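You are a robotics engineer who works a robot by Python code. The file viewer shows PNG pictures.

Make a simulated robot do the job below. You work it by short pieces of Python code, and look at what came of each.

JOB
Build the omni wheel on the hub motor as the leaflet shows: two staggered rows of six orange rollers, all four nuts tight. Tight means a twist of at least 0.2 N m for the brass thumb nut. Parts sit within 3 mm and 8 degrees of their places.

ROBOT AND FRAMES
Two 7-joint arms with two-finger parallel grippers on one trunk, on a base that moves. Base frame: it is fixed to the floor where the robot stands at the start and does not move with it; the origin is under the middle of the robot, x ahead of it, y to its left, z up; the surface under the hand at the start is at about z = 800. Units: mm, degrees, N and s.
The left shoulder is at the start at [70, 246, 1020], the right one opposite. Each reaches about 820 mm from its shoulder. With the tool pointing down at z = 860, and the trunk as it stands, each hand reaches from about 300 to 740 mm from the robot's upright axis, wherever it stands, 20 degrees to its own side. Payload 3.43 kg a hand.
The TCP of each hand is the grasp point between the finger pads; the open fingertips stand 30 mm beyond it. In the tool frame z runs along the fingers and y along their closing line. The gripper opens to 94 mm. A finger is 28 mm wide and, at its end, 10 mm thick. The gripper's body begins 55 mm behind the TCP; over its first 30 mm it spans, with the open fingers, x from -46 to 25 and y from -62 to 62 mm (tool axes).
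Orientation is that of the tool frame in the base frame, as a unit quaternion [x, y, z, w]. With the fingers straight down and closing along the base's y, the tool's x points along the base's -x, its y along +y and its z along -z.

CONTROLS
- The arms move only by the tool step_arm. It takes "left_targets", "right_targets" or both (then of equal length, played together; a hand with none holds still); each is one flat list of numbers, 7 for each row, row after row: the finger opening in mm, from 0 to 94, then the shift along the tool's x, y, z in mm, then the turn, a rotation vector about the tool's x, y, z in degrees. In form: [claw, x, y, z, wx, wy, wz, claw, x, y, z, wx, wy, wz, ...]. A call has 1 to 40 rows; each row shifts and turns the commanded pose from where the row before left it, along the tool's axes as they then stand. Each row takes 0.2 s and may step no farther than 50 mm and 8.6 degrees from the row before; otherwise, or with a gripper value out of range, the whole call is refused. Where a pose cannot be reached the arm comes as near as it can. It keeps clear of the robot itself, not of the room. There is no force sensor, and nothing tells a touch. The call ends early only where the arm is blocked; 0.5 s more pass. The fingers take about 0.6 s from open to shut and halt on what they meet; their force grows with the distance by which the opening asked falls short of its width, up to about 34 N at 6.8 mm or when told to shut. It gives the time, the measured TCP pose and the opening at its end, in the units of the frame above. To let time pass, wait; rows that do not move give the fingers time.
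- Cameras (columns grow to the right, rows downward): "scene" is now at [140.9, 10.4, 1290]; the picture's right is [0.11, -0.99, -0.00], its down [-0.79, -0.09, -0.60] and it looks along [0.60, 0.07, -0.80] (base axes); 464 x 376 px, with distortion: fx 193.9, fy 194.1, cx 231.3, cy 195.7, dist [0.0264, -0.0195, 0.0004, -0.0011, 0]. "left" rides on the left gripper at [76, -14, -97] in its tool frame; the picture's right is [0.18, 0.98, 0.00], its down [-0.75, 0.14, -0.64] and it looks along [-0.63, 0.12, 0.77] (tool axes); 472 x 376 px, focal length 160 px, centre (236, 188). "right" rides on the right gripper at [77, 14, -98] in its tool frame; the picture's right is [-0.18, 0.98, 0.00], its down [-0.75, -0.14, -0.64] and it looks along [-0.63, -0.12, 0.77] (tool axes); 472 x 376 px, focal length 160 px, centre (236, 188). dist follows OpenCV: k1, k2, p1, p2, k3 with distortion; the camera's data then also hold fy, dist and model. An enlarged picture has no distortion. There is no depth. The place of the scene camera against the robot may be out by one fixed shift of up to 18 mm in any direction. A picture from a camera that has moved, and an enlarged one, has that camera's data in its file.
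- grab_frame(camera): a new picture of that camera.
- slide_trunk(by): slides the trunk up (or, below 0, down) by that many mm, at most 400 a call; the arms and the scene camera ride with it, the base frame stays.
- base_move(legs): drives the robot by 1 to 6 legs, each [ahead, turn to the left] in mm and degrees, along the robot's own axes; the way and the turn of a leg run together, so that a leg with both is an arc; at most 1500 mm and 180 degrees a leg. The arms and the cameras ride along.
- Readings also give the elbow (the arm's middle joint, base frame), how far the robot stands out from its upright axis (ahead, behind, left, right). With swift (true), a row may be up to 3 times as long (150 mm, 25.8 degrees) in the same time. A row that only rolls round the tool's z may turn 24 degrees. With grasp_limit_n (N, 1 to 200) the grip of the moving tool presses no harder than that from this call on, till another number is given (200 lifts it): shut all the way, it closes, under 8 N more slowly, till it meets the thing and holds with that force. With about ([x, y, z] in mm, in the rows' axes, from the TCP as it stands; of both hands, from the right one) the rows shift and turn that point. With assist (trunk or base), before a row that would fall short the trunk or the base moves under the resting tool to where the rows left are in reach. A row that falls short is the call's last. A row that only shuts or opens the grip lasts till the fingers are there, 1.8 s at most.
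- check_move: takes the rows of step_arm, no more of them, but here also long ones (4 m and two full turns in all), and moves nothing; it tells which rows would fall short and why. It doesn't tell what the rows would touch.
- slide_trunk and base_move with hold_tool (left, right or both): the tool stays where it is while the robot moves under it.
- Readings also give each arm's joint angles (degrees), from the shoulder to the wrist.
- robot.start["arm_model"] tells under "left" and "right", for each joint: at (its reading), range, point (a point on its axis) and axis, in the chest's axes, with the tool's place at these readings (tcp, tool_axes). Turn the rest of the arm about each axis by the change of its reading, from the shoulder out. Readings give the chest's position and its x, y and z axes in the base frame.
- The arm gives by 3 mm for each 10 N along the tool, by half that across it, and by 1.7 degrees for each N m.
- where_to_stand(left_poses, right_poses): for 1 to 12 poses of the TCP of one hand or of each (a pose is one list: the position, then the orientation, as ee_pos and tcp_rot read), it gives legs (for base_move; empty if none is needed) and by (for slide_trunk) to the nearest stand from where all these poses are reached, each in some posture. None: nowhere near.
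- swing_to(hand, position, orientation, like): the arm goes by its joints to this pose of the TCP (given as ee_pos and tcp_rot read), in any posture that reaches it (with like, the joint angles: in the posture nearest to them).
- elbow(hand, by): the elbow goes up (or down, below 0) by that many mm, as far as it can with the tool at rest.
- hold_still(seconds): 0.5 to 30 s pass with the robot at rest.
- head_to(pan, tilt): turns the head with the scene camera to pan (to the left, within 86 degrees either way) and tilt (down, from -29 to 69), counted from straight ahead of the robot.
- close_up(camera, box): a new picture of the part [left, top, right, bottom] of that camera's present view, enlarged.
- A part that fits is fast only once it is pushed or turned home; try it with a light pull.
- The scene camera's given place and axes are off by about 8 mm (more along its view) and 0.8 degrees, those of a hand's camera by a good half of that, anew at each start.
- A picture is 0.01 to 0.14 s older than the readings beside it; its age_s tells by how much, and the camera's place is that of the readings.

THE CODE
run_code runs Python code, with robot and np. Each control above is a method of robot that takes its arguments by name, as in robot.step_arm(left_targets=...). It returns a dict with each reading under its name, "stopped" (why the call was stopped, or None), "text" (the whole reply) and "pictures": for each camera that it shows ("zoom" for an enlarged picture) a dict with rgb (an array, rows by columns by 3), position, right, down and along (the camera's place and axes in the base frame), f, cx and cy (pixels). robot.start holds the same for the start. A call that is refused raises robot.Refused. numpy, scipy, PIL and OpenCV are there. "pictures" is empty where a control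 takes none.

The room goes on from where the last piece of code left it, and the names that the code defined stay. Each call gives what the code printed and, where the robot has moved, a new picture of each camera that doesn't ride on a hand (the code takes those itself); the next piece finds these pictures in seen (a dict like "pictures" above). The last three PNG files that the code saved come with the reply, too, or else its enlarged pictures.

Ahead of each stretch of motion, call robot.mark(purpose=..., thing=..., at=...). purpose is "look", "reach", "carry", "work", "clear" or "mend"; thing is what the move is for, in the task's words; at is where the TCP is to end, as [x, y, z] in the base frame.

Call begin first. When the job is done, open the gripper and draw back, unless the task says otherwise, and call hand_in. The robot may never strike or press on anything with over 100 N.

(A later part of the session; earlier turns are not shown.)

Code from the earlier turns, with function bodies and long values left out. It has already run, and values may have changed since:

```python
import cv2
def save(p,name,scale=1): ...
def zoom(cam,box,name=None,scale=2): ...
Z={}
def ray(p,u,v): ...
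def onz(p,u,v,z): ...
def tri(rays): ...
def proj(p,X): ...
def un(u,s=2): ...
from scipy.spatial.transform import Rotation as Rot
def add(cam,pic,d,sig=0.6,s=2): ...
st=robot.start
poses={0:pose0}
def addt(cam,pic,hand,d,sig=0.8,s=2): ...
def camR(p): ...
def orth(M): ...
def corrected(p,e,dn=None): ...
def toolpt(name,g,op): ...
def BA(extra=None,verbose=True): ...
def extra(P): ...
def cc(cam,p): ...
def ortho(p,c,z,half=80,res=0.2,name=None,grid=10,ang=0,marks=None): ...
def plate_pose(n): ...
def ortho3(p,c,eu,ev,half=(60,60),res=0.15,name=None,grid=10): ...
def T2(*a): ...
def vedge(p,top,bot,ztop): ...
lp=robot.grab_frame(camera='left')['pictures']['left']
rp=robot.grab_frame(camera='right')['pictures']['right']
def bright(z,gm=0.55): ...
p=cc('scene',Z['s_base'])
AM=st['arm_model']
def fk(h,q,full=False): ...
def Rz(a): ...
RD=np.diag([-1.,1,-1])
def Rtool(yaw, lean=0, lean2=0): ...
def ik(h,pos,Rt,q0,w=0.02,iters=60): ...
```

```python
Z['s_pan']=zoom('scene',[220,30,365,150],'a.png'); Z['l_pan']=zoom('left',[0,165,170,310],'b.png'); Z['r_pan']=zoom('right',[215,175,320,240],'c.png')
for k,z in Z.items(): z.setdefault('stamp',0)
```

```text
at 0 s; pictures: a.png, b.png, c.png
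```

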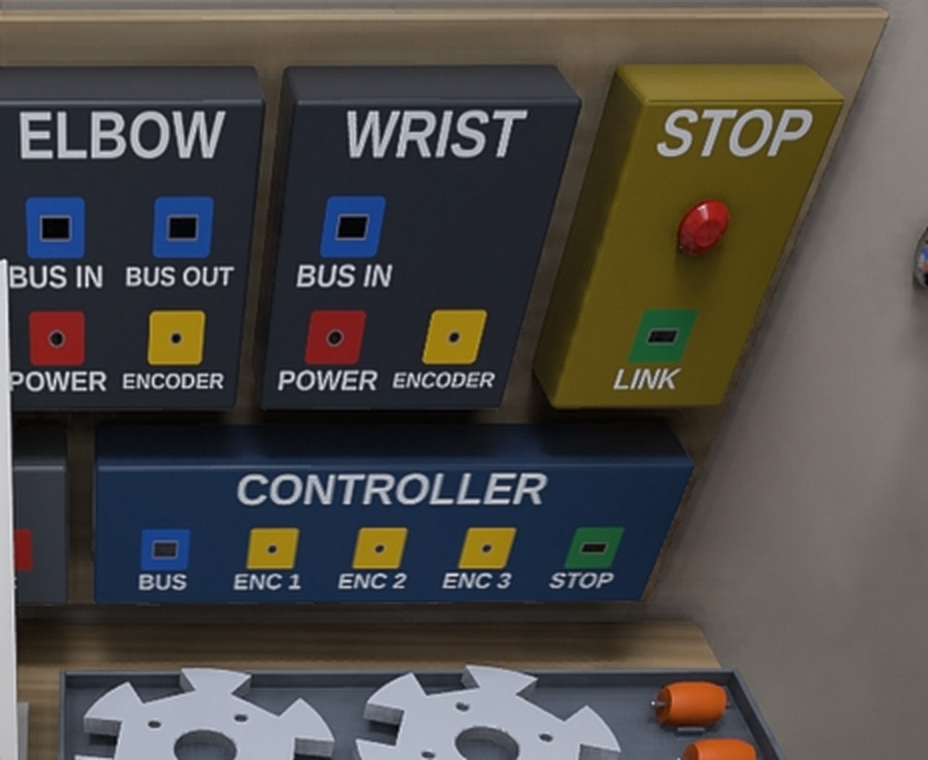

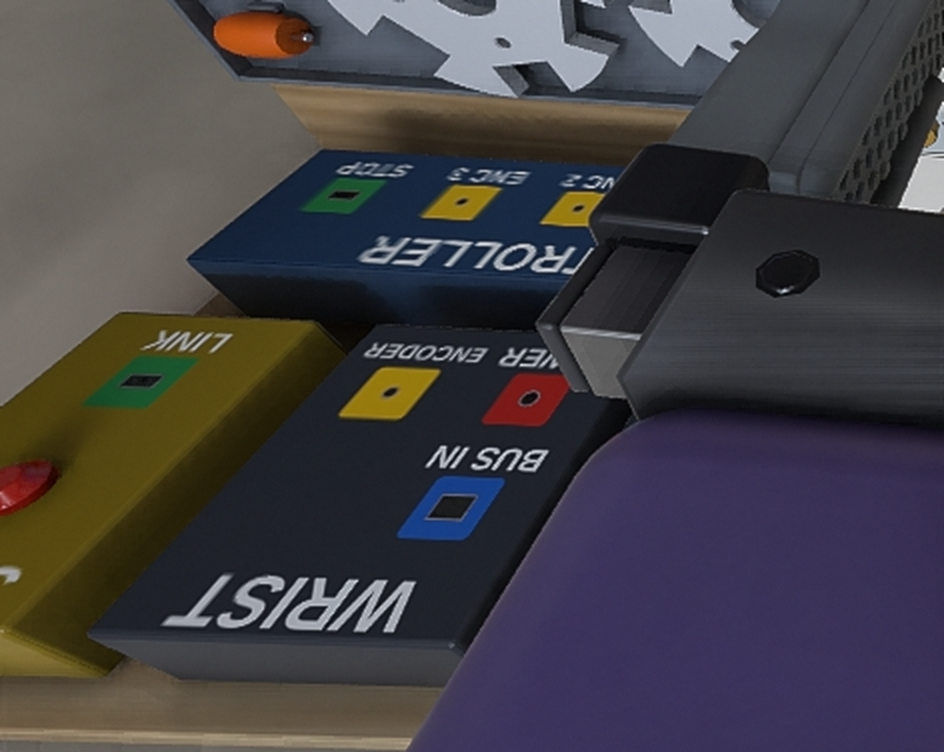

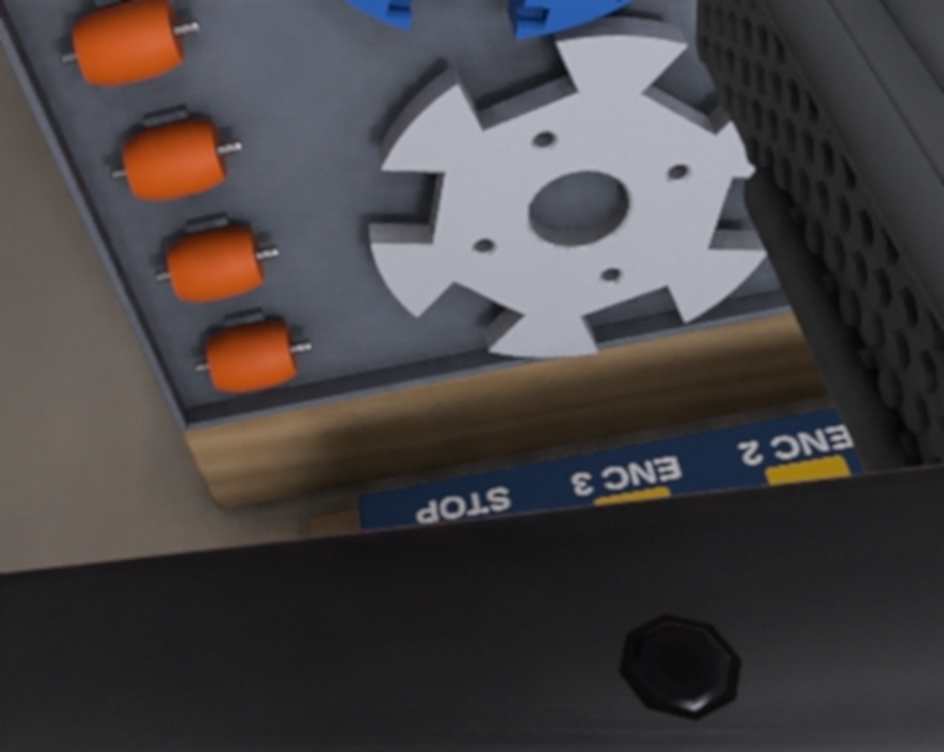

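```python
for a,b in [((594,548),(343,195)),((486,548),(461,202)),((663,336),(141,381)),((454,337),(390,392)),((334,337),(529,399)),((352,227),(451,507)),((703,224),(18,490)),((693,464),(188,261))]:
    print(T2(('scene','s_pan',*a),('left','l_pan',*b)))
add('scene',Z['s_pan'],{'p1':(594,548),'p2':(486,548),'p3':(663,336),'p4':(454,337),'p5':(334,337),'p6':(352,227)})
add('left',Z['l_pan'],{'p1':(343,195),'p2':(461,202),'p3':(141,381),'p4':(390,392),'p5':(529,399),'p6':(451,507)})
# rollers from the scene picture: left axle ends
p=cc('scene',Z['s_rol'])
ends=[(244,648),(413,648),(575,648),(213,538),(373,538),(528,538),(484,440),(442,353),(407,273),(374,200),(344,134),(317,75)]
ax=np.array([np.cos(np.radians(-84)),np.sin(np.radians(-84)),0])
RP=[onz(p,un(u),un(v),819.4)+23.5*ax for u,v in ends]
for r_ in RP: print(r_)
p=cc('scene',Z['s_pl'])
G1h=np.array([onz(p,un(u),un(v),825.9) for u,v in [(176.5,263.5),(158,185),(274,177),(297,254.5)]]); print(G1h,G1h.mean(0))
p=cc('scene',Z['s_G1'])
p=cc('scene',zoom('scene',[228,132,278,168]))
print('grey',vedge(p,(141,509),(141,551),825.9),vedge(p,(690,566),(685,609),825.9),vedge(p,(817,329),(810,372),825.9))
p=cc('scene',zoom('scene',[222,218,262,250]))
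print('nut',vedge(p,(286,484),(286,524),820.3), onz(p,un(176),un(385),820.3),onz(p,un(395),un(385),820.3),onz(p,un(249),un(384),820.3),onz(p,un(322),un(384),820.3))
print('rim',vedge(p,(139,567),(141,622),815),onz(p,un(175),un(536),815),onz(p,un(175),un(200),815))
p=cc('scene',Z['s_hub'])
print('thread',vedge(p,(362,362),(388,402),907.7),vedge(p,(526,180),(545,222),907.7))
```

```text
(array([ 820.71, -222.6 ,  888.06]), array([0.07, 0.07]))
(array([ 813.32, -160.27,  888.9 ]), array([0.02, 0.02]))
(array([ 821.12, -219.03, 1002.46]), array([0.22, 0.22]))
(array([ 809.34, -114.23, 1002.67]), array([0.24, 0.24]))
(array([ 802.35,  -54.15, 1003.25]), array([0.17, 0.17]))
(array([ 802.66,  -54.56, 1051.7 ]), array([0.18, 0.18]))
(array([ 821.61, -219.22, 1051.47]), array([0.55, 0.55]))
(array([ 827.46, -261.01,  935.56]), array([0.34, 0.34]))
[ 400.28 -200.37  819.4 ]
[ 406.87 -267.36  819.4 ]
[ 413.19 -331.55  819.4 ]
[ 451.78 -195.04  819.4 ]
[ 458.39 -262.31  819.4 ]
[ 464.8  -327.46  819.4 ]
[ 516.27 -322.43  819.4 ]
[ 567.03 -316.09  819.4 ]
[ 618.92 -311.4   819.4 ]
[ 671.14 -306.14  819.4 ]
[ 723.   -300.82  819.4 ]
[ 773.66 -295.52  819.4 ]
[[666.77  11.51 825.9 ]
 [716.85  22.22 825.9 ]
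 [727.19 -27.67 825.9 ]
 [677.25 -38.13 825.9 ]] [697.02  -8.02 825.9 ]
grey (array([646.15,  45.71, 825.9 ]), np.float64(10.402445663805565), np.float64(0.08568758440669812)) (array([640.58, -55.96, 825.9 ]), np.float64(10.573640818670015), np.float64(0.2666962308611947)) (array([710.5, -81. , 825.9]), np.float64(10.509940574108327), np.float64(0.1846212352139828))
nut (array([347.56,  23.3 , 820.3 ]), np.float64(10.49379613775352), np.float64(0.05900561602696526)) [358.19  36.59 820.3 ] [360.59  12.24 820.3 ] [359.11  28.48 820.3 ] [359.91  20.37 820.3 ]
rim (array([338.62,  38.68, 815.  ]), np.float64(15.06126045096039), np.float64(0.0006090730291566686)) [342.63  35.12 815.  ] [384.01  39.45 815.  ]
thread (array([379.77, 241.69, 907.7 ]), np.float64(13.830023590562405), np.float64(0.07623790914474421)) (array([427.34, 225.1 , 907.7 ]), np.float64(13.632675854877448), np.float64(0.10024438753345664))
at 0 s; pictures: 049_zoom.png, 050_zoom.png
```

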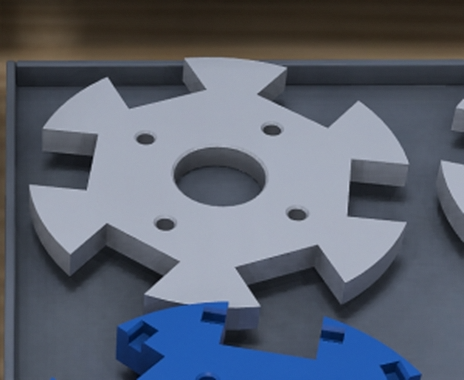

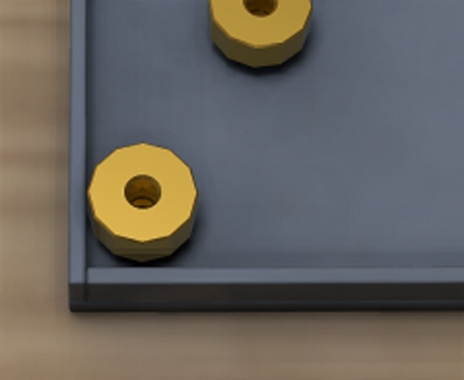

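```python
HUB=np.array([412.0,257.5]); HA=26.0
TIP=30.0
lo,hi=np.array(AM['right']['range']).T
m=AM['right']; A=[np.array(a)/np.linalg.norm(a) for a in m['axis']]; PT=np.array(m['point'])
SH=PT[1]; WR=PT[5]; EL=PT[3]
def ikm(pos,Rt,q0,n=25):
    q,e=ik('right',pos,Rt,q0,iters=40)
    if e>1: return q,e
    for _ in range(n):
        p_,R_,pts,axs=fk('right',q,True)
        J=np.concatenate([np.cross(axs,p_-pts).T,200*axs.T]); nv=np.linalg.svd(J)[2][-1]
        def cost(q): return np.sum(np.exp(-(q-lo)/15)+np.exp(-(hi-q)/15))
        best=min([-6,-2,0,2,6],key=lambda s:cost(q+s*nv))
        if best==0: break
        q2,e2=ik('right',pos,Rt,q+best*nv,iters=5)
        if e2>1: break
        q=q2
    return q,e
def place_pose(phi,zax,lean,side,e=4):
    u=np.array([np.cos(np.radians(phi)),np.sin(np.radians(phi)),0])
    yaw=phi-90 if side>0 else phi+90   # side>0: tool y points outward
    R=Rtool(yaw,lean*side)
    c=np.array([*HUB,zax])+63.8*u
    return c-R[:,2]*(TIP-e),R
pp,R=place_pose(0,855,20,1); print(pp,R[:,2])
pp,R=place_pose(0,855,20,-1); print(pp,R[:,2])
import time
def tochest(pos,R,hd,dz,xy=(0,0)):
    return Rz(-hd)@(np.array(pos)-[xy[0],xy[1],1019+dz]),Rz(-hd)@R
tests={'R0':(RP[0]+[0,0,26],Rtool(96)),'R0b':(RP[0]+[0,0,26],Rtool(-84)),'R2':(RP[2]+[0,0,26],Rtool(-84)),'R11':(RP[11]+[0,0,26],Rtool(-84,-12)),'N4':([391,-149,842],Rtool(0)),'N4up':([391,-149,960],Rtool(0)),'N1':([360,25,845],Rtool(0)),'hub':([412,257,930],Rtool(45))}
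for phi in [56,146,236,326]: tests[f'p{phi}']=place_pose(phi,855,18,1 if phi in(56,146) else -1)
seeds=[AM['right']['at'],[120,60,0,100,0,-100,0],[60,70,-60,100,60,-80,0],[60,70,60,100,-60,-80,0]]
t0=time.time()
for hd in [35,45]:
  for dz in [-120,0,120]:
    print('--',hd,dz)
    for k,(pos,R) in tests.items():
        pc,Rc=tochest(pos,R,hd,dz); best=None
        for s in seeds:
            q,e=ikm(pc,Rc,s); mg=np.minimum(q-lo,hi-q).min() if e<1 else -e
            if best is None or mg>best[0]: best=(mg,q)
        el=fk('right',best[1],True)[2][3]
        print(k,round(best[0]),best[1].round(),(Rz(hd)@el+[0,0,1019+dz]).round())
print(time.time()-t0)
```

```text
[484.69 257.5  879.43] [-0.34 -0.   -0.94]
[484.69 257.5  879.43] [-0.34  0.   -0.94]
-- 35 -120
R0 -5 [  86.  128.  126.  144.   -9. -136.   12.] [ 210. -451.  928.]
R0b -5 [  69.  138.  137.  144.  -15. -117.  172.] [ 170. -435.  994.]
R2 11 [ 103.   -5. -113.  133.  105. -121.   28.] [428.  -1. 978.]
R11 40 [124.  17. -73.  61.  83. -91.  74.] [ 449. -122. 1042.]
N4 -15 [ 120.  108.   97.  144.   12. -164.  153.] [ 318. -426.  873.]
N4up -27 [  86.  105.  147.  134.   28. -164.  153.] [ 315. -427.  929.]
N1 6 [ 136.   64.   73.  138.  -21. -114.  144.] [ 432. -301. 1003.]
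hub 40 [ 127.   17.   78.   79.  -15. -119.   91.] [ 421.  -74. 1065.]
p56 5 [ 119.  -18.   35.   26.   40. -145.  159.] [ 340.   67. 1010.]
p146 22 [ 126.   -1.   76.   76.  -20. -125.   93.] [ 375.    2. 1062.]
p236 15 [155.  27.  55. 117. -32. -71. 157.] [ 367. -177. 1136.]
p326 53 [ 117.   34.   79.   86.  -19. -106.   64.] [ 467. -143. 1011.]
-- 35 0
R0 -34 [ 102.  128.   85.  144.  -39. -127.    2.] [ 218. -450.  985.]
R0b -34 [  84.  128.   98.  144.  -43. -112.  172.] [ 214. -452. 1040.]
R2 4 [124.  -4. -84. 140.  90. -74.  12.] [ 403.  -28. 1178.]
R11 45 [121.  22. -57.  67.  70. -68.  64.] [ 462. -137. 1141.]
N4 -43 [ 125.  116.   63.  144.  -33. -140.  122.] [ 291. -428.  948.]
N4up -16 [ 120.  108.   96.  144.   12. -164.  153.] [ 318. -426.  992.]
N1 -4 [160.  40.  27. 144. -43. -63. 117.] [ 386. -247. 1225.]
hub 44 [ 114.   21.   78.   91.  -35. -105.   90.] [ 455.  -76. 1128.]
p56 14 [ 111.   -9.   49.   44.    3. -118.  149.] [ 380.   50. 1103.]
p146 24 [ 110.    1.   76.   84.  -39. -116.   97.] [ 410.   16. 1111.]
p236 15 [155.  12.  39. 125. -43. -40. 153.] [ 338. -113. 1270.]
p326 51 [107.  37.  75.  93. -35. -90.  56.] [ 482. -148. 1083.]
-- 35 120
R0 -17 [ 87. 126.  66. 144. -82. -89. -15.] [ 220. -452. 1134.]
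R0b -17 [ 119.  141.   46.  144.  -79. -119.  170.] [ 169. -425. 1018.]
R2 8 [126.  15. -63. 136.  99. -47.  -9.] [ 444. -113. 1288.]
R11 55 [115.  34. -37.  63.  50. -50.  63.] [ 479. -183. 1215.]
N4 -24 [ 91. 112.  62. 144. -82. -91.  96.] [ 289. -438. 1124.]
N4up -43 [ 125.  116.   62.  144.  -34. -139.  121.] [ 290. -428. 1067.]
N1 3 [106.  60.  51. 141. -82. -80. 139.] [ 470. -263. 1167.]
hub 44 [100.  21.  75.  94. -53. -94.  89.] [ 471.  -68. 1181.]
p56 15 [  95.   -8.   57.   41.  -19. -109.  146.] [ 394.   54. 1147.]
p146 24 [  91.    1.   76.   82.  -59. -113.   98.] [ 422.   25. 1137.]
p236 6 [149. -17.  26. 123. -33.  -6. 135.] [ 275.   12. 1360.]
p326 53 [ 95.  36.  71.  91. -48. -76.  49.] [ 488. -137. 1151.]
-- 45 -120
R0 -14 [  92.  147.  124.  144.   -0. -146.   10.] [ 187. -413.  908.]
R0b -14 [  90.  -12. -125.  144.  115. -143.   47.] [403. 104. 915.]
R2 12 [ 110.   11. -116.  132.   97. -113.   18.] [ 463.   -1. 1008.]
R11 47 [123.  25. -87.  66.  94. -95.  67.] [ 479.  -82. 1032.]
N4 -30 [  69.  147.  136.  144.   -7. -120.   92.] [ 199. -396. 1001.]
N4up -1 [ 100.  -23. -141.  134.  114. -164.  -10.] [343. 131. 972.]
N1 -7 [ 169.   75.   43.  144.  -14. -118.  148.] [ 445. -291.  989.]
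hub 41 [ 129.   32.   77.   91.  -16. -121.   99.] [ 460.  -70. 1059.]
p56 22 [ 134.   -1.   31.   56.   26. -123.  148.] [ 369.   51. 1080.]
p146 36 [ 129.   13.   72.   88.  -18. -124.   99.] [ 411.   13. 1074.]
p236 7 [162.  38.  48. 126. -34. -76. 165.] [ 403. -174. 1123.]
p326 47 [ 119.   51.   80.   97.  -21. -109.   71.] [ 499. -144.  992.]
-- 45 0
R0 -44 [ 170.    1.  -69.  144.   26.  -48. -119.] [ 290. -105. 1302.]
R0b -44 [170.   1. -69. 144.  26. -48.  61.] [ 290. -105. 1302.]
R2 6 [111.  13. -94. 138. 103. -89.   4.] [ 473.  -12. 1118.]
R11 51 [116.  28. -74.  72.  90. -77.  55.] [ 494.  -82. 1118.]
N4 -61 [  96.  135.   89.  144.  -35. -125.   99.] [ 254. -414. 1001.]
N4up -31 [  71.  145.  135.  144.   -7. -122.   95.] [ 206. -400. 1111.]
N1 -36 [ 125.   77.   58.  144.  -43. -108.  144.] [ 477. -263. 1057.]
hub 41 [ 123.   35.   68.  103.  -33. -100.   92.] [ 478.  -71. 1149.]
p56 27 [ 123.    4.   37.   66.    4. -103.  144.] [ 406.   54. 1158.]
p146 37 [ 114.   14.   71.   96.  -38. -113.  101.] [ 442.   32. 1130.]
p236 6 [164.  17.  29. 134. -45. -37. 156.] [ 345. -102. 1283.]
p326 40 [107.  55.  76. 104. -38. -92.  63.] [ 509. -151. 1069.]
-- 45 120
R0 -26 [ 80. 145.  67. 144. -81. -81. -28.] [ 201. -414. 1167.]
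R0b -26 [ 85. 147.  65. 144. -81. -87. 152.] [ 189. -414. 1145.]
R2 10 [116.  27. -72. 134. 110. -61. -13.] [ 492.  -77. 1240.]
R11 60 [110.  37. -56.  68.  80. -58.  49.] [ 508. -116. 1198.]
N4 -40 [ 87. 133.  62. 144. -81. -88.  84.] [ 262. -413. 1135.]
N4up -61 [  96.  135.   88.  144.  -36. -125.   99.] [ 254. -414. 1120.]
N1 -19 [ 94.  78.  60. 144. -81. -90. 140.] [ 482. -259. 1130.]
hub 38 [116.  32.  58. 106. -50. -81.  87.] [ 487.  -49. 1237.]
p56 28 [108.   5.  40.  64. -11. -91. 141.] [ 428.   70. 1209.]
p146 37 [  97.   14.   70.   94.  -57. -107.  103.] [ 455.   50. 1164.]
p236 11 [126.  33.  40. 133.  58.  55. -16.] [ 478.  -72. 1271.]
p326 41 [ 98.  53.  68. 103. -52. -74.  53.] [ 514. -138. 1154.]
2.8996996879577637
at 0 s; pictures: none, as the robot has not moved
```

```python
for q4 in [2,15,30,45,60,90,120,130,144]:
    q=np.array(AM['right']['at']); q[3]=q4; pts=fk('right',q,True)[2]; print(q4,np.linalg.norm(pts[5]-pts[1]).round())
def wrist(pos,R): return np.array(pos)-190*R[:,2]
def pick_pose(c,yaw,lean,e=4):
    R=Rtool(yaw,lean); return np.array(c)-R[:,2]*(TIP-e),R
W={}
W['R0']=wrist(*pick_pose(RP[0],-84,12)); W['R1']=wrist(*pick_pose(RP[1],-84,12)); W['R11']=wrist(*pick_pose(RP[11],-84,-15))
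print(W)
for phi in [26,56,86,206,236,266]: W[f'p{phi}']=wrist(*place_pose(phi,855,16,1))
W['N4']=np.array([391,-149,1032.]);W['N1']=np.array([360,25,1035.]);W['N3']=np.array([427,-97,1032.])
for xy,hd in [((0,0),30),((0,0),38),((19,72),20),((10,90),20),((20,60),18),((15,110),20),((15,110),25)]:
    for dz in [0,60,120]:
        sh=Rz(hd)@SH+[xy[0],xy[1],1019+dz]
        print(xy,hd,dz,sh.round(),{k:int(np.linalg.norm(w-sh)) for k,w in W.items()})
```

```text
2 625.0
15 626.0
30 618.0
45 599.0
60 571.0
90 484.0
120 365.0
130 320.0
144 253.0
{'R0': array([ 444.94, -195.67, 1030.68]), 'R1': array([ 451.53, -262.66, 1030.68]), 'R11': array([ 718.06, -301.36, 1028.04])}
(0, 0) 30 0 [ 184. -178. 1019.] {'R0': 262, 'R1': 281, 'R11': 548, 'p26': 597, 'p56': 616, 'p86': 608, 'p206': 401, 'p236': 372, 'p266': 384, 'N4': 209, 'N1': 269, 'N3': 256}
(0, 0) 30 60 [ 184. -178. 1079.] {'R0': 266, 'R1': 285, 'R11': 550, 'p26': 596, 'p56': 614, 'p86': 607, 'p206': 399, 'p236': 370, 'p266': 382, 'N4': 214, 'N1': 272, 'N3': 260}
(0, 0) 30 120 [ 184. -178. 1139.] {'R0': 283, 'R1': 301, 'R11': 559, 'p26': 600, 'p56': 619, 'p86': 611, 'p206': 406, 'p236': 377, 'p266': 389, 'N4': 235, 'N1': 288, 'N3': 278}
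(0, 0) 38 0 [ 207. -151. 1019.] {'R0': 242, 'R1': 269, 'R11': 533, 'p26': 561, 'p56': 581, 'p86': 574, 'p206': 369, 'p236': 338, 'p266': 349, 'N4': 184, 'N1': 233, 'N3': 227}
(0, 0) 38 60 [ 207. -151. 1079.] {'R0': 247, 'R1': 273, 'R11': 535, 'p26': 560, 'p56': 579, 'p86': 573, 'p206': 367, 'p236': 335, 'p266': 347, 'N4': 190, 'N1': 237, 'N3': 231}
(0, 0) 38 120 [ 207. -151. 1139.] {'R0': 265, 'R1': 290, 'R11': 544, 'p26': 565, 'p56': 584, 'p86': 578, 'p206': 374, 'p236': 343, 'p266': 355, 'N4': 213, 'N1': 255, 'N3': 250}
(19, 72) 20 0 [ 169. -135. 1019.] {'R0': 282, 'R1': 310, 'R11': 573, 'p26': 571, 'p56': 586, 'p86': 575, 'p206': 366, 'p236': 341, 'p266': 360, 'N4': 222, 'N1': 250, 'N3': 261}
(19, 72) 20 60 [ 169. -135. 1079.] {'R0': 286, 'R1': 313, 'R11': 575, 'p26': 570, 'p56': 585, 'p86': 574, 'p206': 364, 'p236': 339, 'p266': 357, 'N4': 227, 'N1': 253, 'N3': 265}
(19, 72) 20 120 [ 169. -135. 1139.] {'R0': 302, 'R1': 328, 'R11': 584, 'p26': 575, 'p56': 590, 'p86': 579, 'p206': 371, 'p236': 347, 'p266': 365, 'N4': 246, 'N1': 270, 'N3': 282}
(10, 90) 20 0 [ 160. -117. 1019.] {'R0': 295, 'R1': 326, 'R11': 587, 'p26': 563, 'p56': 576, 'p86': 563, 'p206': 353, 'p236': 331, 'p266': 353, 'N4': 233, 'N1': 246, 'N3': 268}
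(10, 90) 20 60 [ 160. -117. 1079.] {'R0': 299, 'R1': 329, 'R11': 589, 'p26': 562, 'p56': 575, 'p86': 562, 'p206': 350, 'p236': 328, 'p266': 350, 'N4': 237, 'N1': 249, 'N3': 272}
(10, 90) 20 120 [ 160. -117. 1139.] {'R0': 314, 'R1': 343, 'R11': 598, 'p26': 567, 'p56': 580, 'p86': 567, 'p206': 358, 'p236': 337, 'p266': 358, 'N4': 256, 'N1': 266, 'N3': 288}
(20, 60) 18 0 [ 163. -153. 1019.] {'R0': 285, 'R1': 309, 'R11': 575, 'p26': 589, 'p56': 604, 'p86': 593, 'p206': 384, 'p236': 359, 'p266': 377, 'N4': 228, 'N1': 266, 'N3': 270}
(20, 60) 18 60 [ 163. -153. 1079.] {'R0': 289, 'R1': 313, 'R11': 577, 'p26': 587, 'p56': 603, 'p86': 592, 'p206': 382, 'p236': 357, 'p266': 375, 'N4': 233, 'N1': 269, 'N3': 274}
(20, 60) 18 120 [ 163. -153. 1139.] {'R0': 305, 'R1': 327, 'R11': 585, 'p26': 592, 'p56': 608, 'p86': 597, 'p206': 389, 'p236': 364, 'p266': 382, 'N4': 252, 'N1': 285, 'N3': 290}
(15, 110) 20 0 [ 165.  -97. 1019.] {'R0': 297, 'R1': 331, 'R11': 589, 'p26': 545, 'p56': 557, 'p86': 543, 'p206': 333, 'p236': 312, 'p266': 335, 'N4': 232, 'N1': 230, 'N3': 262}
(15, 110) 20 60 [ 165.  -97. 1079.] {'R0': 300, 'R1': 334, 'R11': 591, 'p26': 543, 'p56': 556, 'p86': 542, 'p206': 330, 'p236': 309, 'p266': 333, 'N4': 236, 'N1': 234, 'N3': 266}
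(15, 110) 20 120 [ 165.  -97. 1139.] {'R0': 315, 'R1': 348, 'R11': 599, 'p26': 548, 'p56': 561, 'p86': 547, 'p206': 339, 'p236': 318, 'p266': 341, 'N4': 255, 'N1': 252, 'N3': 283}
(15, 110) 25 0 [ 182.  -84. 1019.] {'R0': 285, 'R1': 323, 'R11': 578, 'p26': 523, 'p56': 536, 'p86': 523, 'p206': 313, 'p236': 291, 'p266': 313, 'N4': 218, 'N1': 208, 'N3': 245}
(15, 110) 25 60 [ 182.  -84. 1079.] {'R0': 289, 'R1': 326, 'R11': 580, 'p26': 521, 'p56': 534, 'p86': 521, 'p206': 311, 'p236': 288, 'p266': 310, 'N4': 223, 'N1': 212, 'N3': 249}
(15, 110) 25 120 [ 182.  -84. 1139.] {'R0': 305, 'R1': 340, 'R11': 588, 'p26': 527, 'p56': 539, 'p86': 527, 'p206': 319, 'p236': 297, 'p266': 319, 'N4': 243, 'N1': 232, 'N3': 267}
at 0 s; pictures: none, as the robot has not moved
```

```python
tests={'R0':pick_pose(RP[0],-84,12),'R0+':pick_pose(RP[0],96,-12),'R3':pick_pose(RP[3],-84,0),'R2':pick_pose(RP[2],-84,0),'R11':pick_pose(RP[11],-84,-12),'R11+':pick_pose(RP[11],96,12),'B1':([547,-21,846],Rtool(0)),'G2':([715,-168,846],Rtool(0)),'hub':([412,257,950],Rtool(45))}
for phi in range(26,386,60): tests[f'p{phi}']=place_pose(phi,860,20,1 if phi<200 else -1)
for phi in range(56,386,60): tests[f'q{phi}']=place_pose(phi,886,20,1 if phi<200 else -1)
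for xy,hd,dz in [((10,95),20,0),((10,95),20,80)]:
    print('--',xy,hd,dz)
    for k,(pos,R) in tests.items():
        pc,Rc=tochest(pos,R,hd,dz,xy); best=None
        for s in seeds[:2]:
            q,e=ikm(pc,Rc,s); mg=np.minimum(q-lo,hi-q)[:6].min() if e<1 else -e
            if best is None or mg>best[0]: best=(mg,q)
        el=fk('right',best[1],True)[2][3]
        print(k,round(best[0]),best[1].round(),(Rz(hd)@el+[xy[0],xy[1],1019+dz]).round())
```

```text
-- (10, 95) 20 0
R0 9 [  53.  117.  123.  135.  -39. -106.  158.] [ 181. -392. 1097.]
R0+ 9 [  84.  112.   98.  135.  -37. -123.  -10.] [ 181. -403. 1032.]
R3 11 [  63.  113.  115.  133.  -51. -100.  157.] [ 186. -398. 1070.]
R2 17 [135.  -3. -71. 127.  74. -64.  16.] [ 365.  -53. 1216.]
R11 43 [108.  60.  56.  45. -45. -86. 110.] [ 395. -281. 1056.]
R11+ 43 [105.  61.  64.  45. -49. -88. -69.] [ 394. -283. 1048.]
B1 32 [ 109.   67.   71.  112.  -51. -104.   96.] [ 373. -307. 1056.]
G2 62 [ 108.   59.   64.   65.  -45. -102.   55.] [ 398. -275. 1061.]
hub 40 [ 116.   17.   82.   96.  -32. -106.   85.] [ 422.  -79. 1141.]
p26 13 [ 122.  -10.   40.   59.   15. -105.  157.] [ 370.   39. 1151.]
p86 10 [ 110.  -13.   70.   59.  -16. -125.  134.] [ 374.   65. 1105.]
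p146 20 [ 112.   -3.   79.   94.  -40. -116.   96.] [ 397.   20. 1124.]
p206 0 [170.  -8.  47. 126. -23. -34. 166.] [ 203.  -30. 1295.]
p266 18 [114.  45.  74. 126. -59. -73. 124.] [ 420. -213. 1105.]
p326 50 [105.  31.  78.  94. -31. -93.  49.] [ 442. -144. 1083.]
q56 9 [ 116.  -14.   56.   51.    4. -123.  149.] [ 367.   61. 1127.]
q116 13 [ 115.  -10.   76.   74.  -24. -124.  116.] [ 376.   49. 1129.]
q176 31 [ 116.    8.   83.  111.  -48. -109.   70.] [ 410.  -35. 1145.]
q236 14 [149.  25.  53. 130. -51. -52. 154.] [ 339. -154. 1245.]
q296 33 [109.  42.  81. 111. -42. -85.  84.] [ 429. -199. 1089.]
q356 39 [ 109.   16.   75.   74.  -15. -109.   23.] [ 435.  -67. 1103.]
-- (10, 95) 20 80
R0 11 [ 53. 111. 108. 133. -57. -94. 155.] [ 204. -395. 1153.]
R0+ 11 [  80.  110.   85.  133.  -57. -105.  -20.] [ 192. -402. 1109.]
R3 12 [ 64. 109.  99. 132. -68. -87. 154.] [ 203. -398. 1132.]
R2 18 [131.   8. -61. 126.  79. -49.   6.] [ 392.  -97. 1275.]
R11 41 [101.  57.  48.  43. -39. -72. 102.] [ 405. -269. 1114.]
R11+ 41 [ 96.  59.  59.  43. -46. -75. -75.] [ 402. -274. 1103.]
B1 33 [101.  66.  67. 111. -63. -91.  91.] [ 381. -302. 1116.]
G2 62 [100.  58.  61.  64. -50. -89.  49.] [ 405. -268. 1117.]
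hub 41 [107.  18.  80. 100. -45. -99.  85.] [ 438.  -76. 1176.]
p26 14 [113.  -9.  42.  59.   3. -96. 155.] [ 390.   42. 1187.]
p86 11 [  96.  -12.   74.   59.  -32. -122.  135.] [ 389.   66. 1122.]
p146 20 [  98.   -3.   78.   94.  -54. -116.   99.] [ 413.   27. 1134.]
p206 0 [166. -23.  44. 126. -27. -17. 166.] [ 194.   40. 1344.]
p266 18 [106.  43.  68. 126. -75. -64. 124.] [ 432. -202. 1153.]
p326 50 [ 98.  31.  74.  94. -41. -83.  44.] [ 448. -140. 1128.]
q56 11 [ 106.  -12.   60.   53.  -12. -115.  148.] [ 386.   60. 1160.]
q116 14 [ 100.   -9.   78.   76.  -39. -123.  119.] [ 395.   53. 1144.]
q176 30 [ 103.    7.   79.  113.  -62. -108.   74.] [ 430.  -22. 1161.]
q236 12 [155.   4.  39. 132. -58. -22. 150.] [ 296.  -62. 1352.]
q296 32 [101.  42.  76. 112. -54. -75.  81.] [ 436. -196. 1139.]
q356 40 [  99.   17.   75.   75.  -27. -102.   20.] [ 445.  -67. 1138.]
at 0 s; pictures: none, as the robot has not moved
```

```python
cur=dict(st); stamp=0
def upd(r):
    global stamp
    cur.update({k:v for k,v in r.items() if k!='pictures'}); stamp+=1
    poses[stamp]={c:(np.array(cur[c+'_ee_pos'],float),Rot.from_quat(cur[c+'_tcp_rot']).as_matrix(),cur[c+'_opening']) for c in ['left','right']}
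    if r.get('stopped'): print('STOPPED',r['stopped'])
    return r
_zoom=zoom
def zoom(cam,box,name=None,scale=2):
    z=_zoom(cam,box,name,scale); z['stamp']=stamp; return z
def grab(cam,name=None,scale=2):
    p=robot.grab_frame(camera=cam)['pictures'][cam]; p['stamp']=stamp
    if name: save(p,name,scale)
    return p
robot.mark(purpose='reach',thing='blue plate',at=[515,35,1180])
r=upd(robot.slide_trunk(by=60))
r=upd(robot.base_move(legs=[[0,50]])); print(r['text'])
grab('scene','a.png'); grab('left','b.png');
```

```text
clock: 4.3
left_ee_pos: [159.2, 513.1, 1161.7]
left_tcp_rot: [-0.424, 0.906, 0.0, 0.0]
left_opening: 94.0
left_joint angles: [167.0, 3.0, 9.5, 83.4, 26.4, -101.6, 40.6]
left_elbow: [-92.1, 290.5, 1355.7]
right_ee_pos: [477.6, 178.5, 1181.0]
right_tcp_rot: [-0.423, 0.906, 0.0, 0.0]
right_opening: 93.5
right_joint angles: [169.6, 32.9, 30.7, 93.5, 4.6, -115.1, 65.7]
right_elbow: [389.5, -145.2, 1324.1]
trunk travel left (down, up): [-660.0, 180.0]
robot x, y, heading: [-0.2, 0.9, 50.0]
stands out: [555.0, 272.0, 312.0, 469.0]
chest position: [-0.2, 1.1, 1080.0]
chest axes: [[0.6406, 0.7679, -0.0001], [-0.7679, 0.6406, -0.0002], [-0.0001, 0.0002, 1.0]]
head pan, tilt: [6.6, 53.0]
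at 4 s; pictures: scene, a.png, b.png
```

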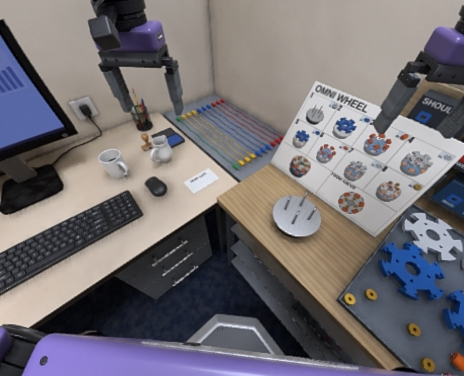

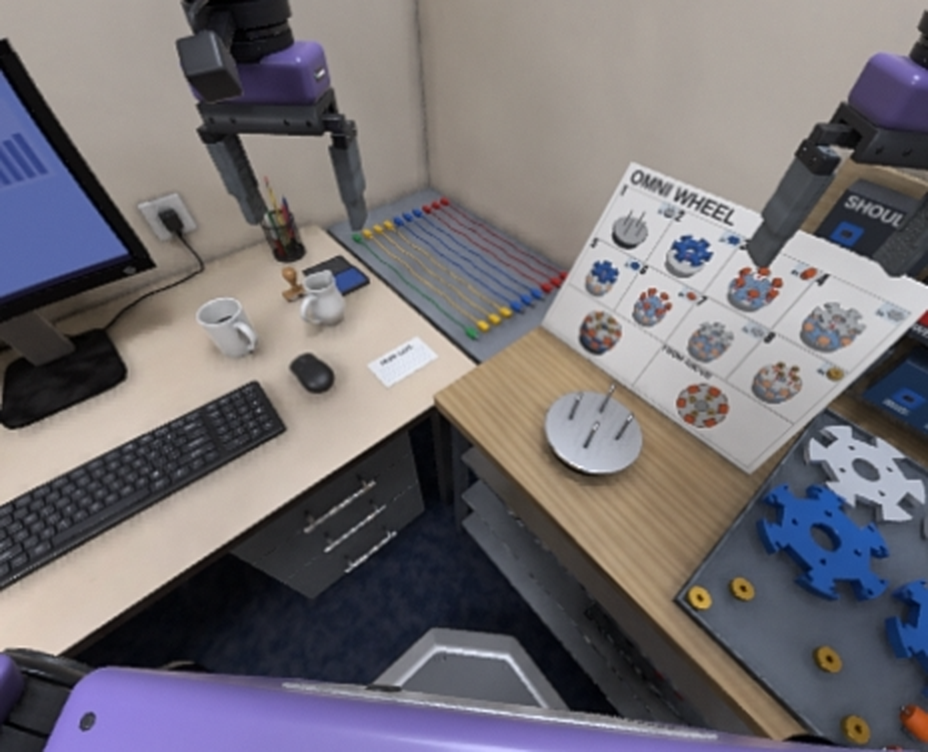

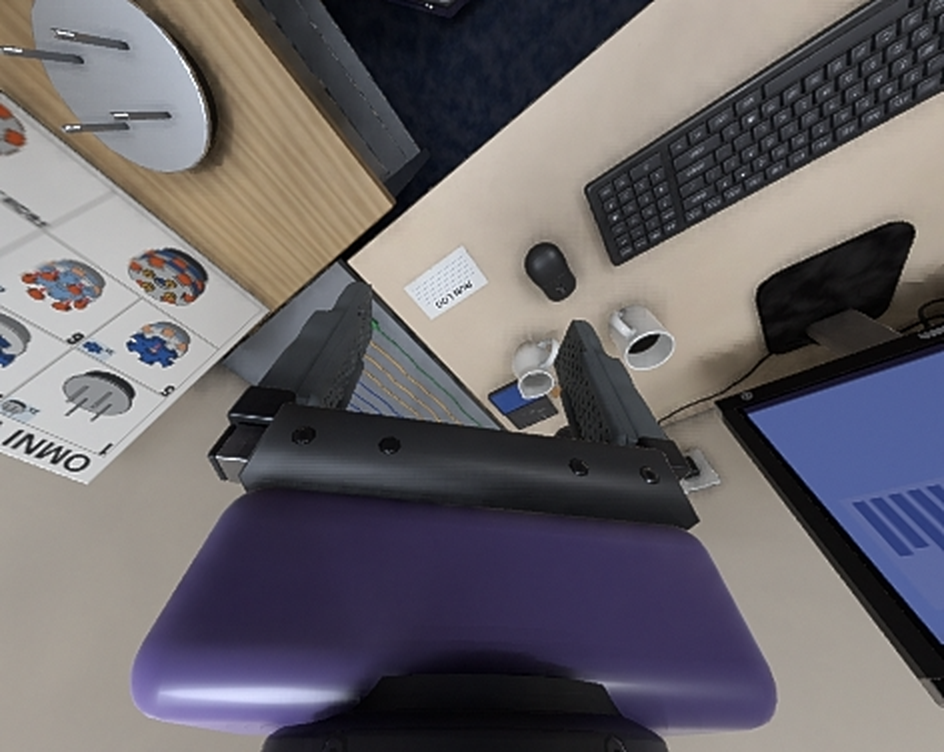

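```python
Z['s1']=zoom('scene',[0,0,464,376]); Z['l1']=grab('left')
save(Z['s1'],'x.png',2)
Z['s1_hub']=zoom('scene',[262,182,330,242],'a.png')
Z['l1_hub']=zoom('left',[0,0,112,90],'b.png')
Z['r1']=grab('right','c.png')
ps=grab('scene')
def undist(p,u,v):
    K=np.array([[p['f'],0,p['cx']],[0,p.get('fy',p['f']),p['cy']],[0,0,1]])
    q=cv2.undistortPoints(np.array([[[u,v]]],float),K,np.array(p['dist'],float),P=K)[0,0]; return q
print(ps.keys())
u,v=undist(ps,un(155),un(267))
print(tri([ray(cc('scene',ps),u,v),ray(cc('left',Z['l1']),un(716),un(400))]))
print(onz(cc('left',Z['l1']),un(915),un(228),735),onz(cc('left',Z['l1']),un(760),un(290),735),onz(cc('left',Z['l1']),un(345),un(260),735),onz(cc('left',Z['l1']),un(650),un(5),735))
```

```text
dict_keys(['position', 'right', 'down', 'along', 'f', 'cx', 'cy', 'fy', 'dist', 'model', 'age_s', 'rgb', 'stamp'])
(array([-37.57, 912.96, 918.82]), [np.float64(0.04272687445911197), np.float64(0.0427268744593056)])
[-412.27  898.61  735.  ] [-203.68  900.39  735.  ] [399.82 505.34 735.  ] [-92.6  457.96 735.  ]
at 4 s; pictures: a.png, b.png, c.png
```

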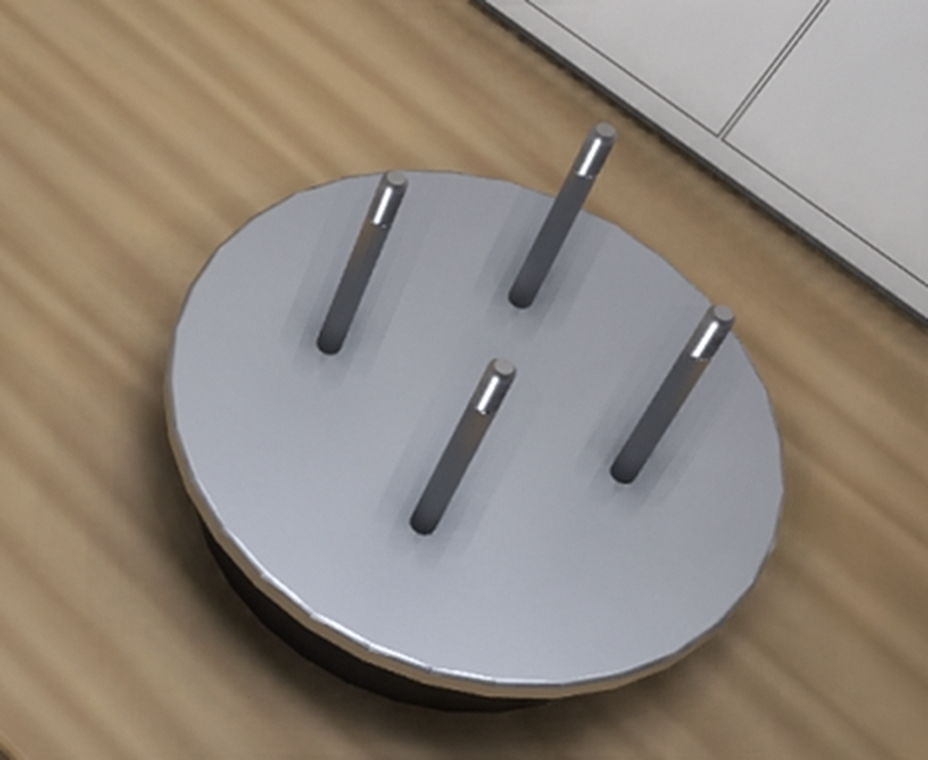

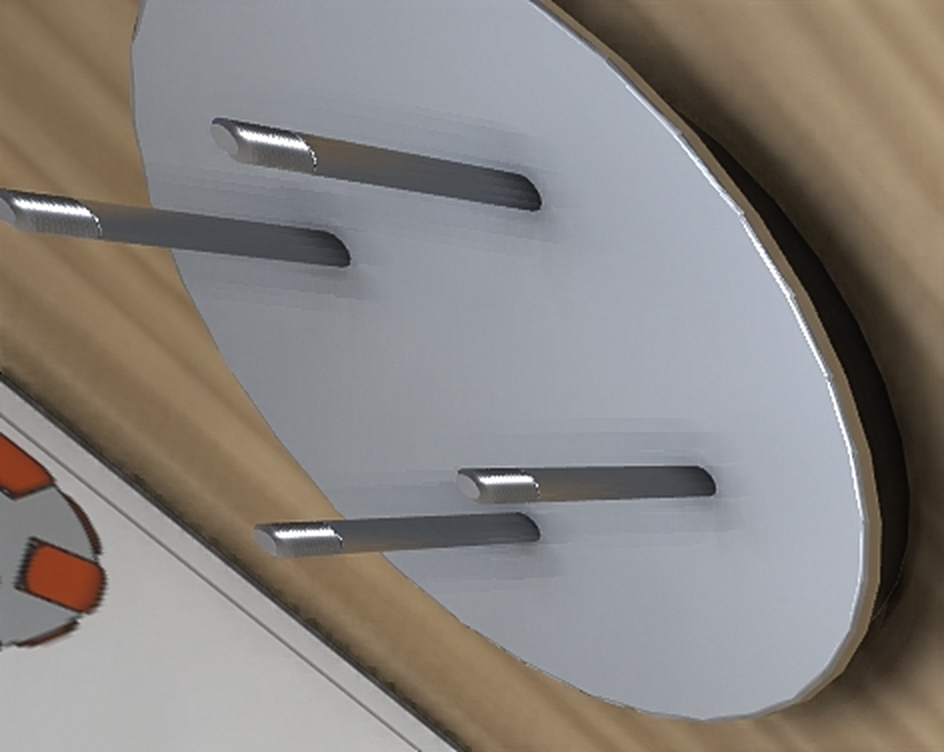

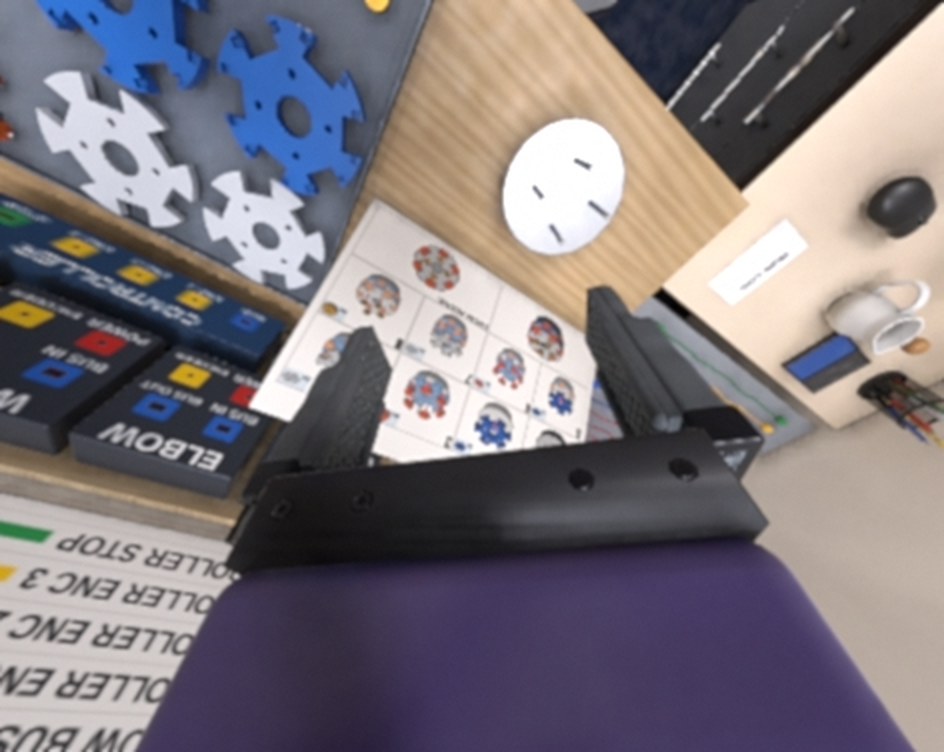

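```python
add('scene',Z['s1_hub'],{'t0':(503,366),'t1':(395,178),'t2':(604,131),'t3':(722,313)})
add('left',Z['l1_hub'],{'t0':(226,139),'t1':(469,487),'t2':(266,541)})
Z['r1_hub']=zoom('right',[243,55,323,130],'a.png')
Z['r1_pl']=zoom('right',[15,0,190,148],'b.png')
Z['s1_pl']=zoom('scene',[372,205,464,305],'c.png')
Z['s1_nut']=zoom('scene',[335,280,440,376])
r=upd(robot.base_move(legs=[[0,33],[90,0],[0,-59]])); print(r['text'])
```

```text
clock: 9.8
left_ee_pos: [379.7, 477.3, 1160.7]
left_tcp_rot: [-0.208, 0.978, 0.001, 0.0]
left_opening: 94.0
left_joint angles: [167.1, 3.0, 9.4, 83.5, 26.4, -101.5, 40.6]
left_elbow: [55.9, 389.3, 1354.6]
right_ee_pos: [518.1, 38.3, 1180.7]
right_tcp_rot: [-0.208, 0.978, 0.0, 0.0]
right_opening: 93.5
right_joint angles: [169.7, 32.9, 30.6, 93.6, 4.5, -114.9, 65.6]
right_elbow: [299.5, -209.4, 1324.7]
trunk travel left (down, up): [-660.0, 180.0]
robot x, y, heading: [13.1, 88.9, 24.0]
stands out: [555.0, 272.0, 312.0, 469.0]
chest position: [11.1, 88.5, 1079.9]
chest axes: [[0.9137, 0.4064, -0.0001], [-0.4064, 0.9137, -0.0003], [0.0, 0.0003, 1.0]]
head pan, tilt: [6.6, 53.0]
at 10 s; pictures: scene, a.png, b.png, c.png
```

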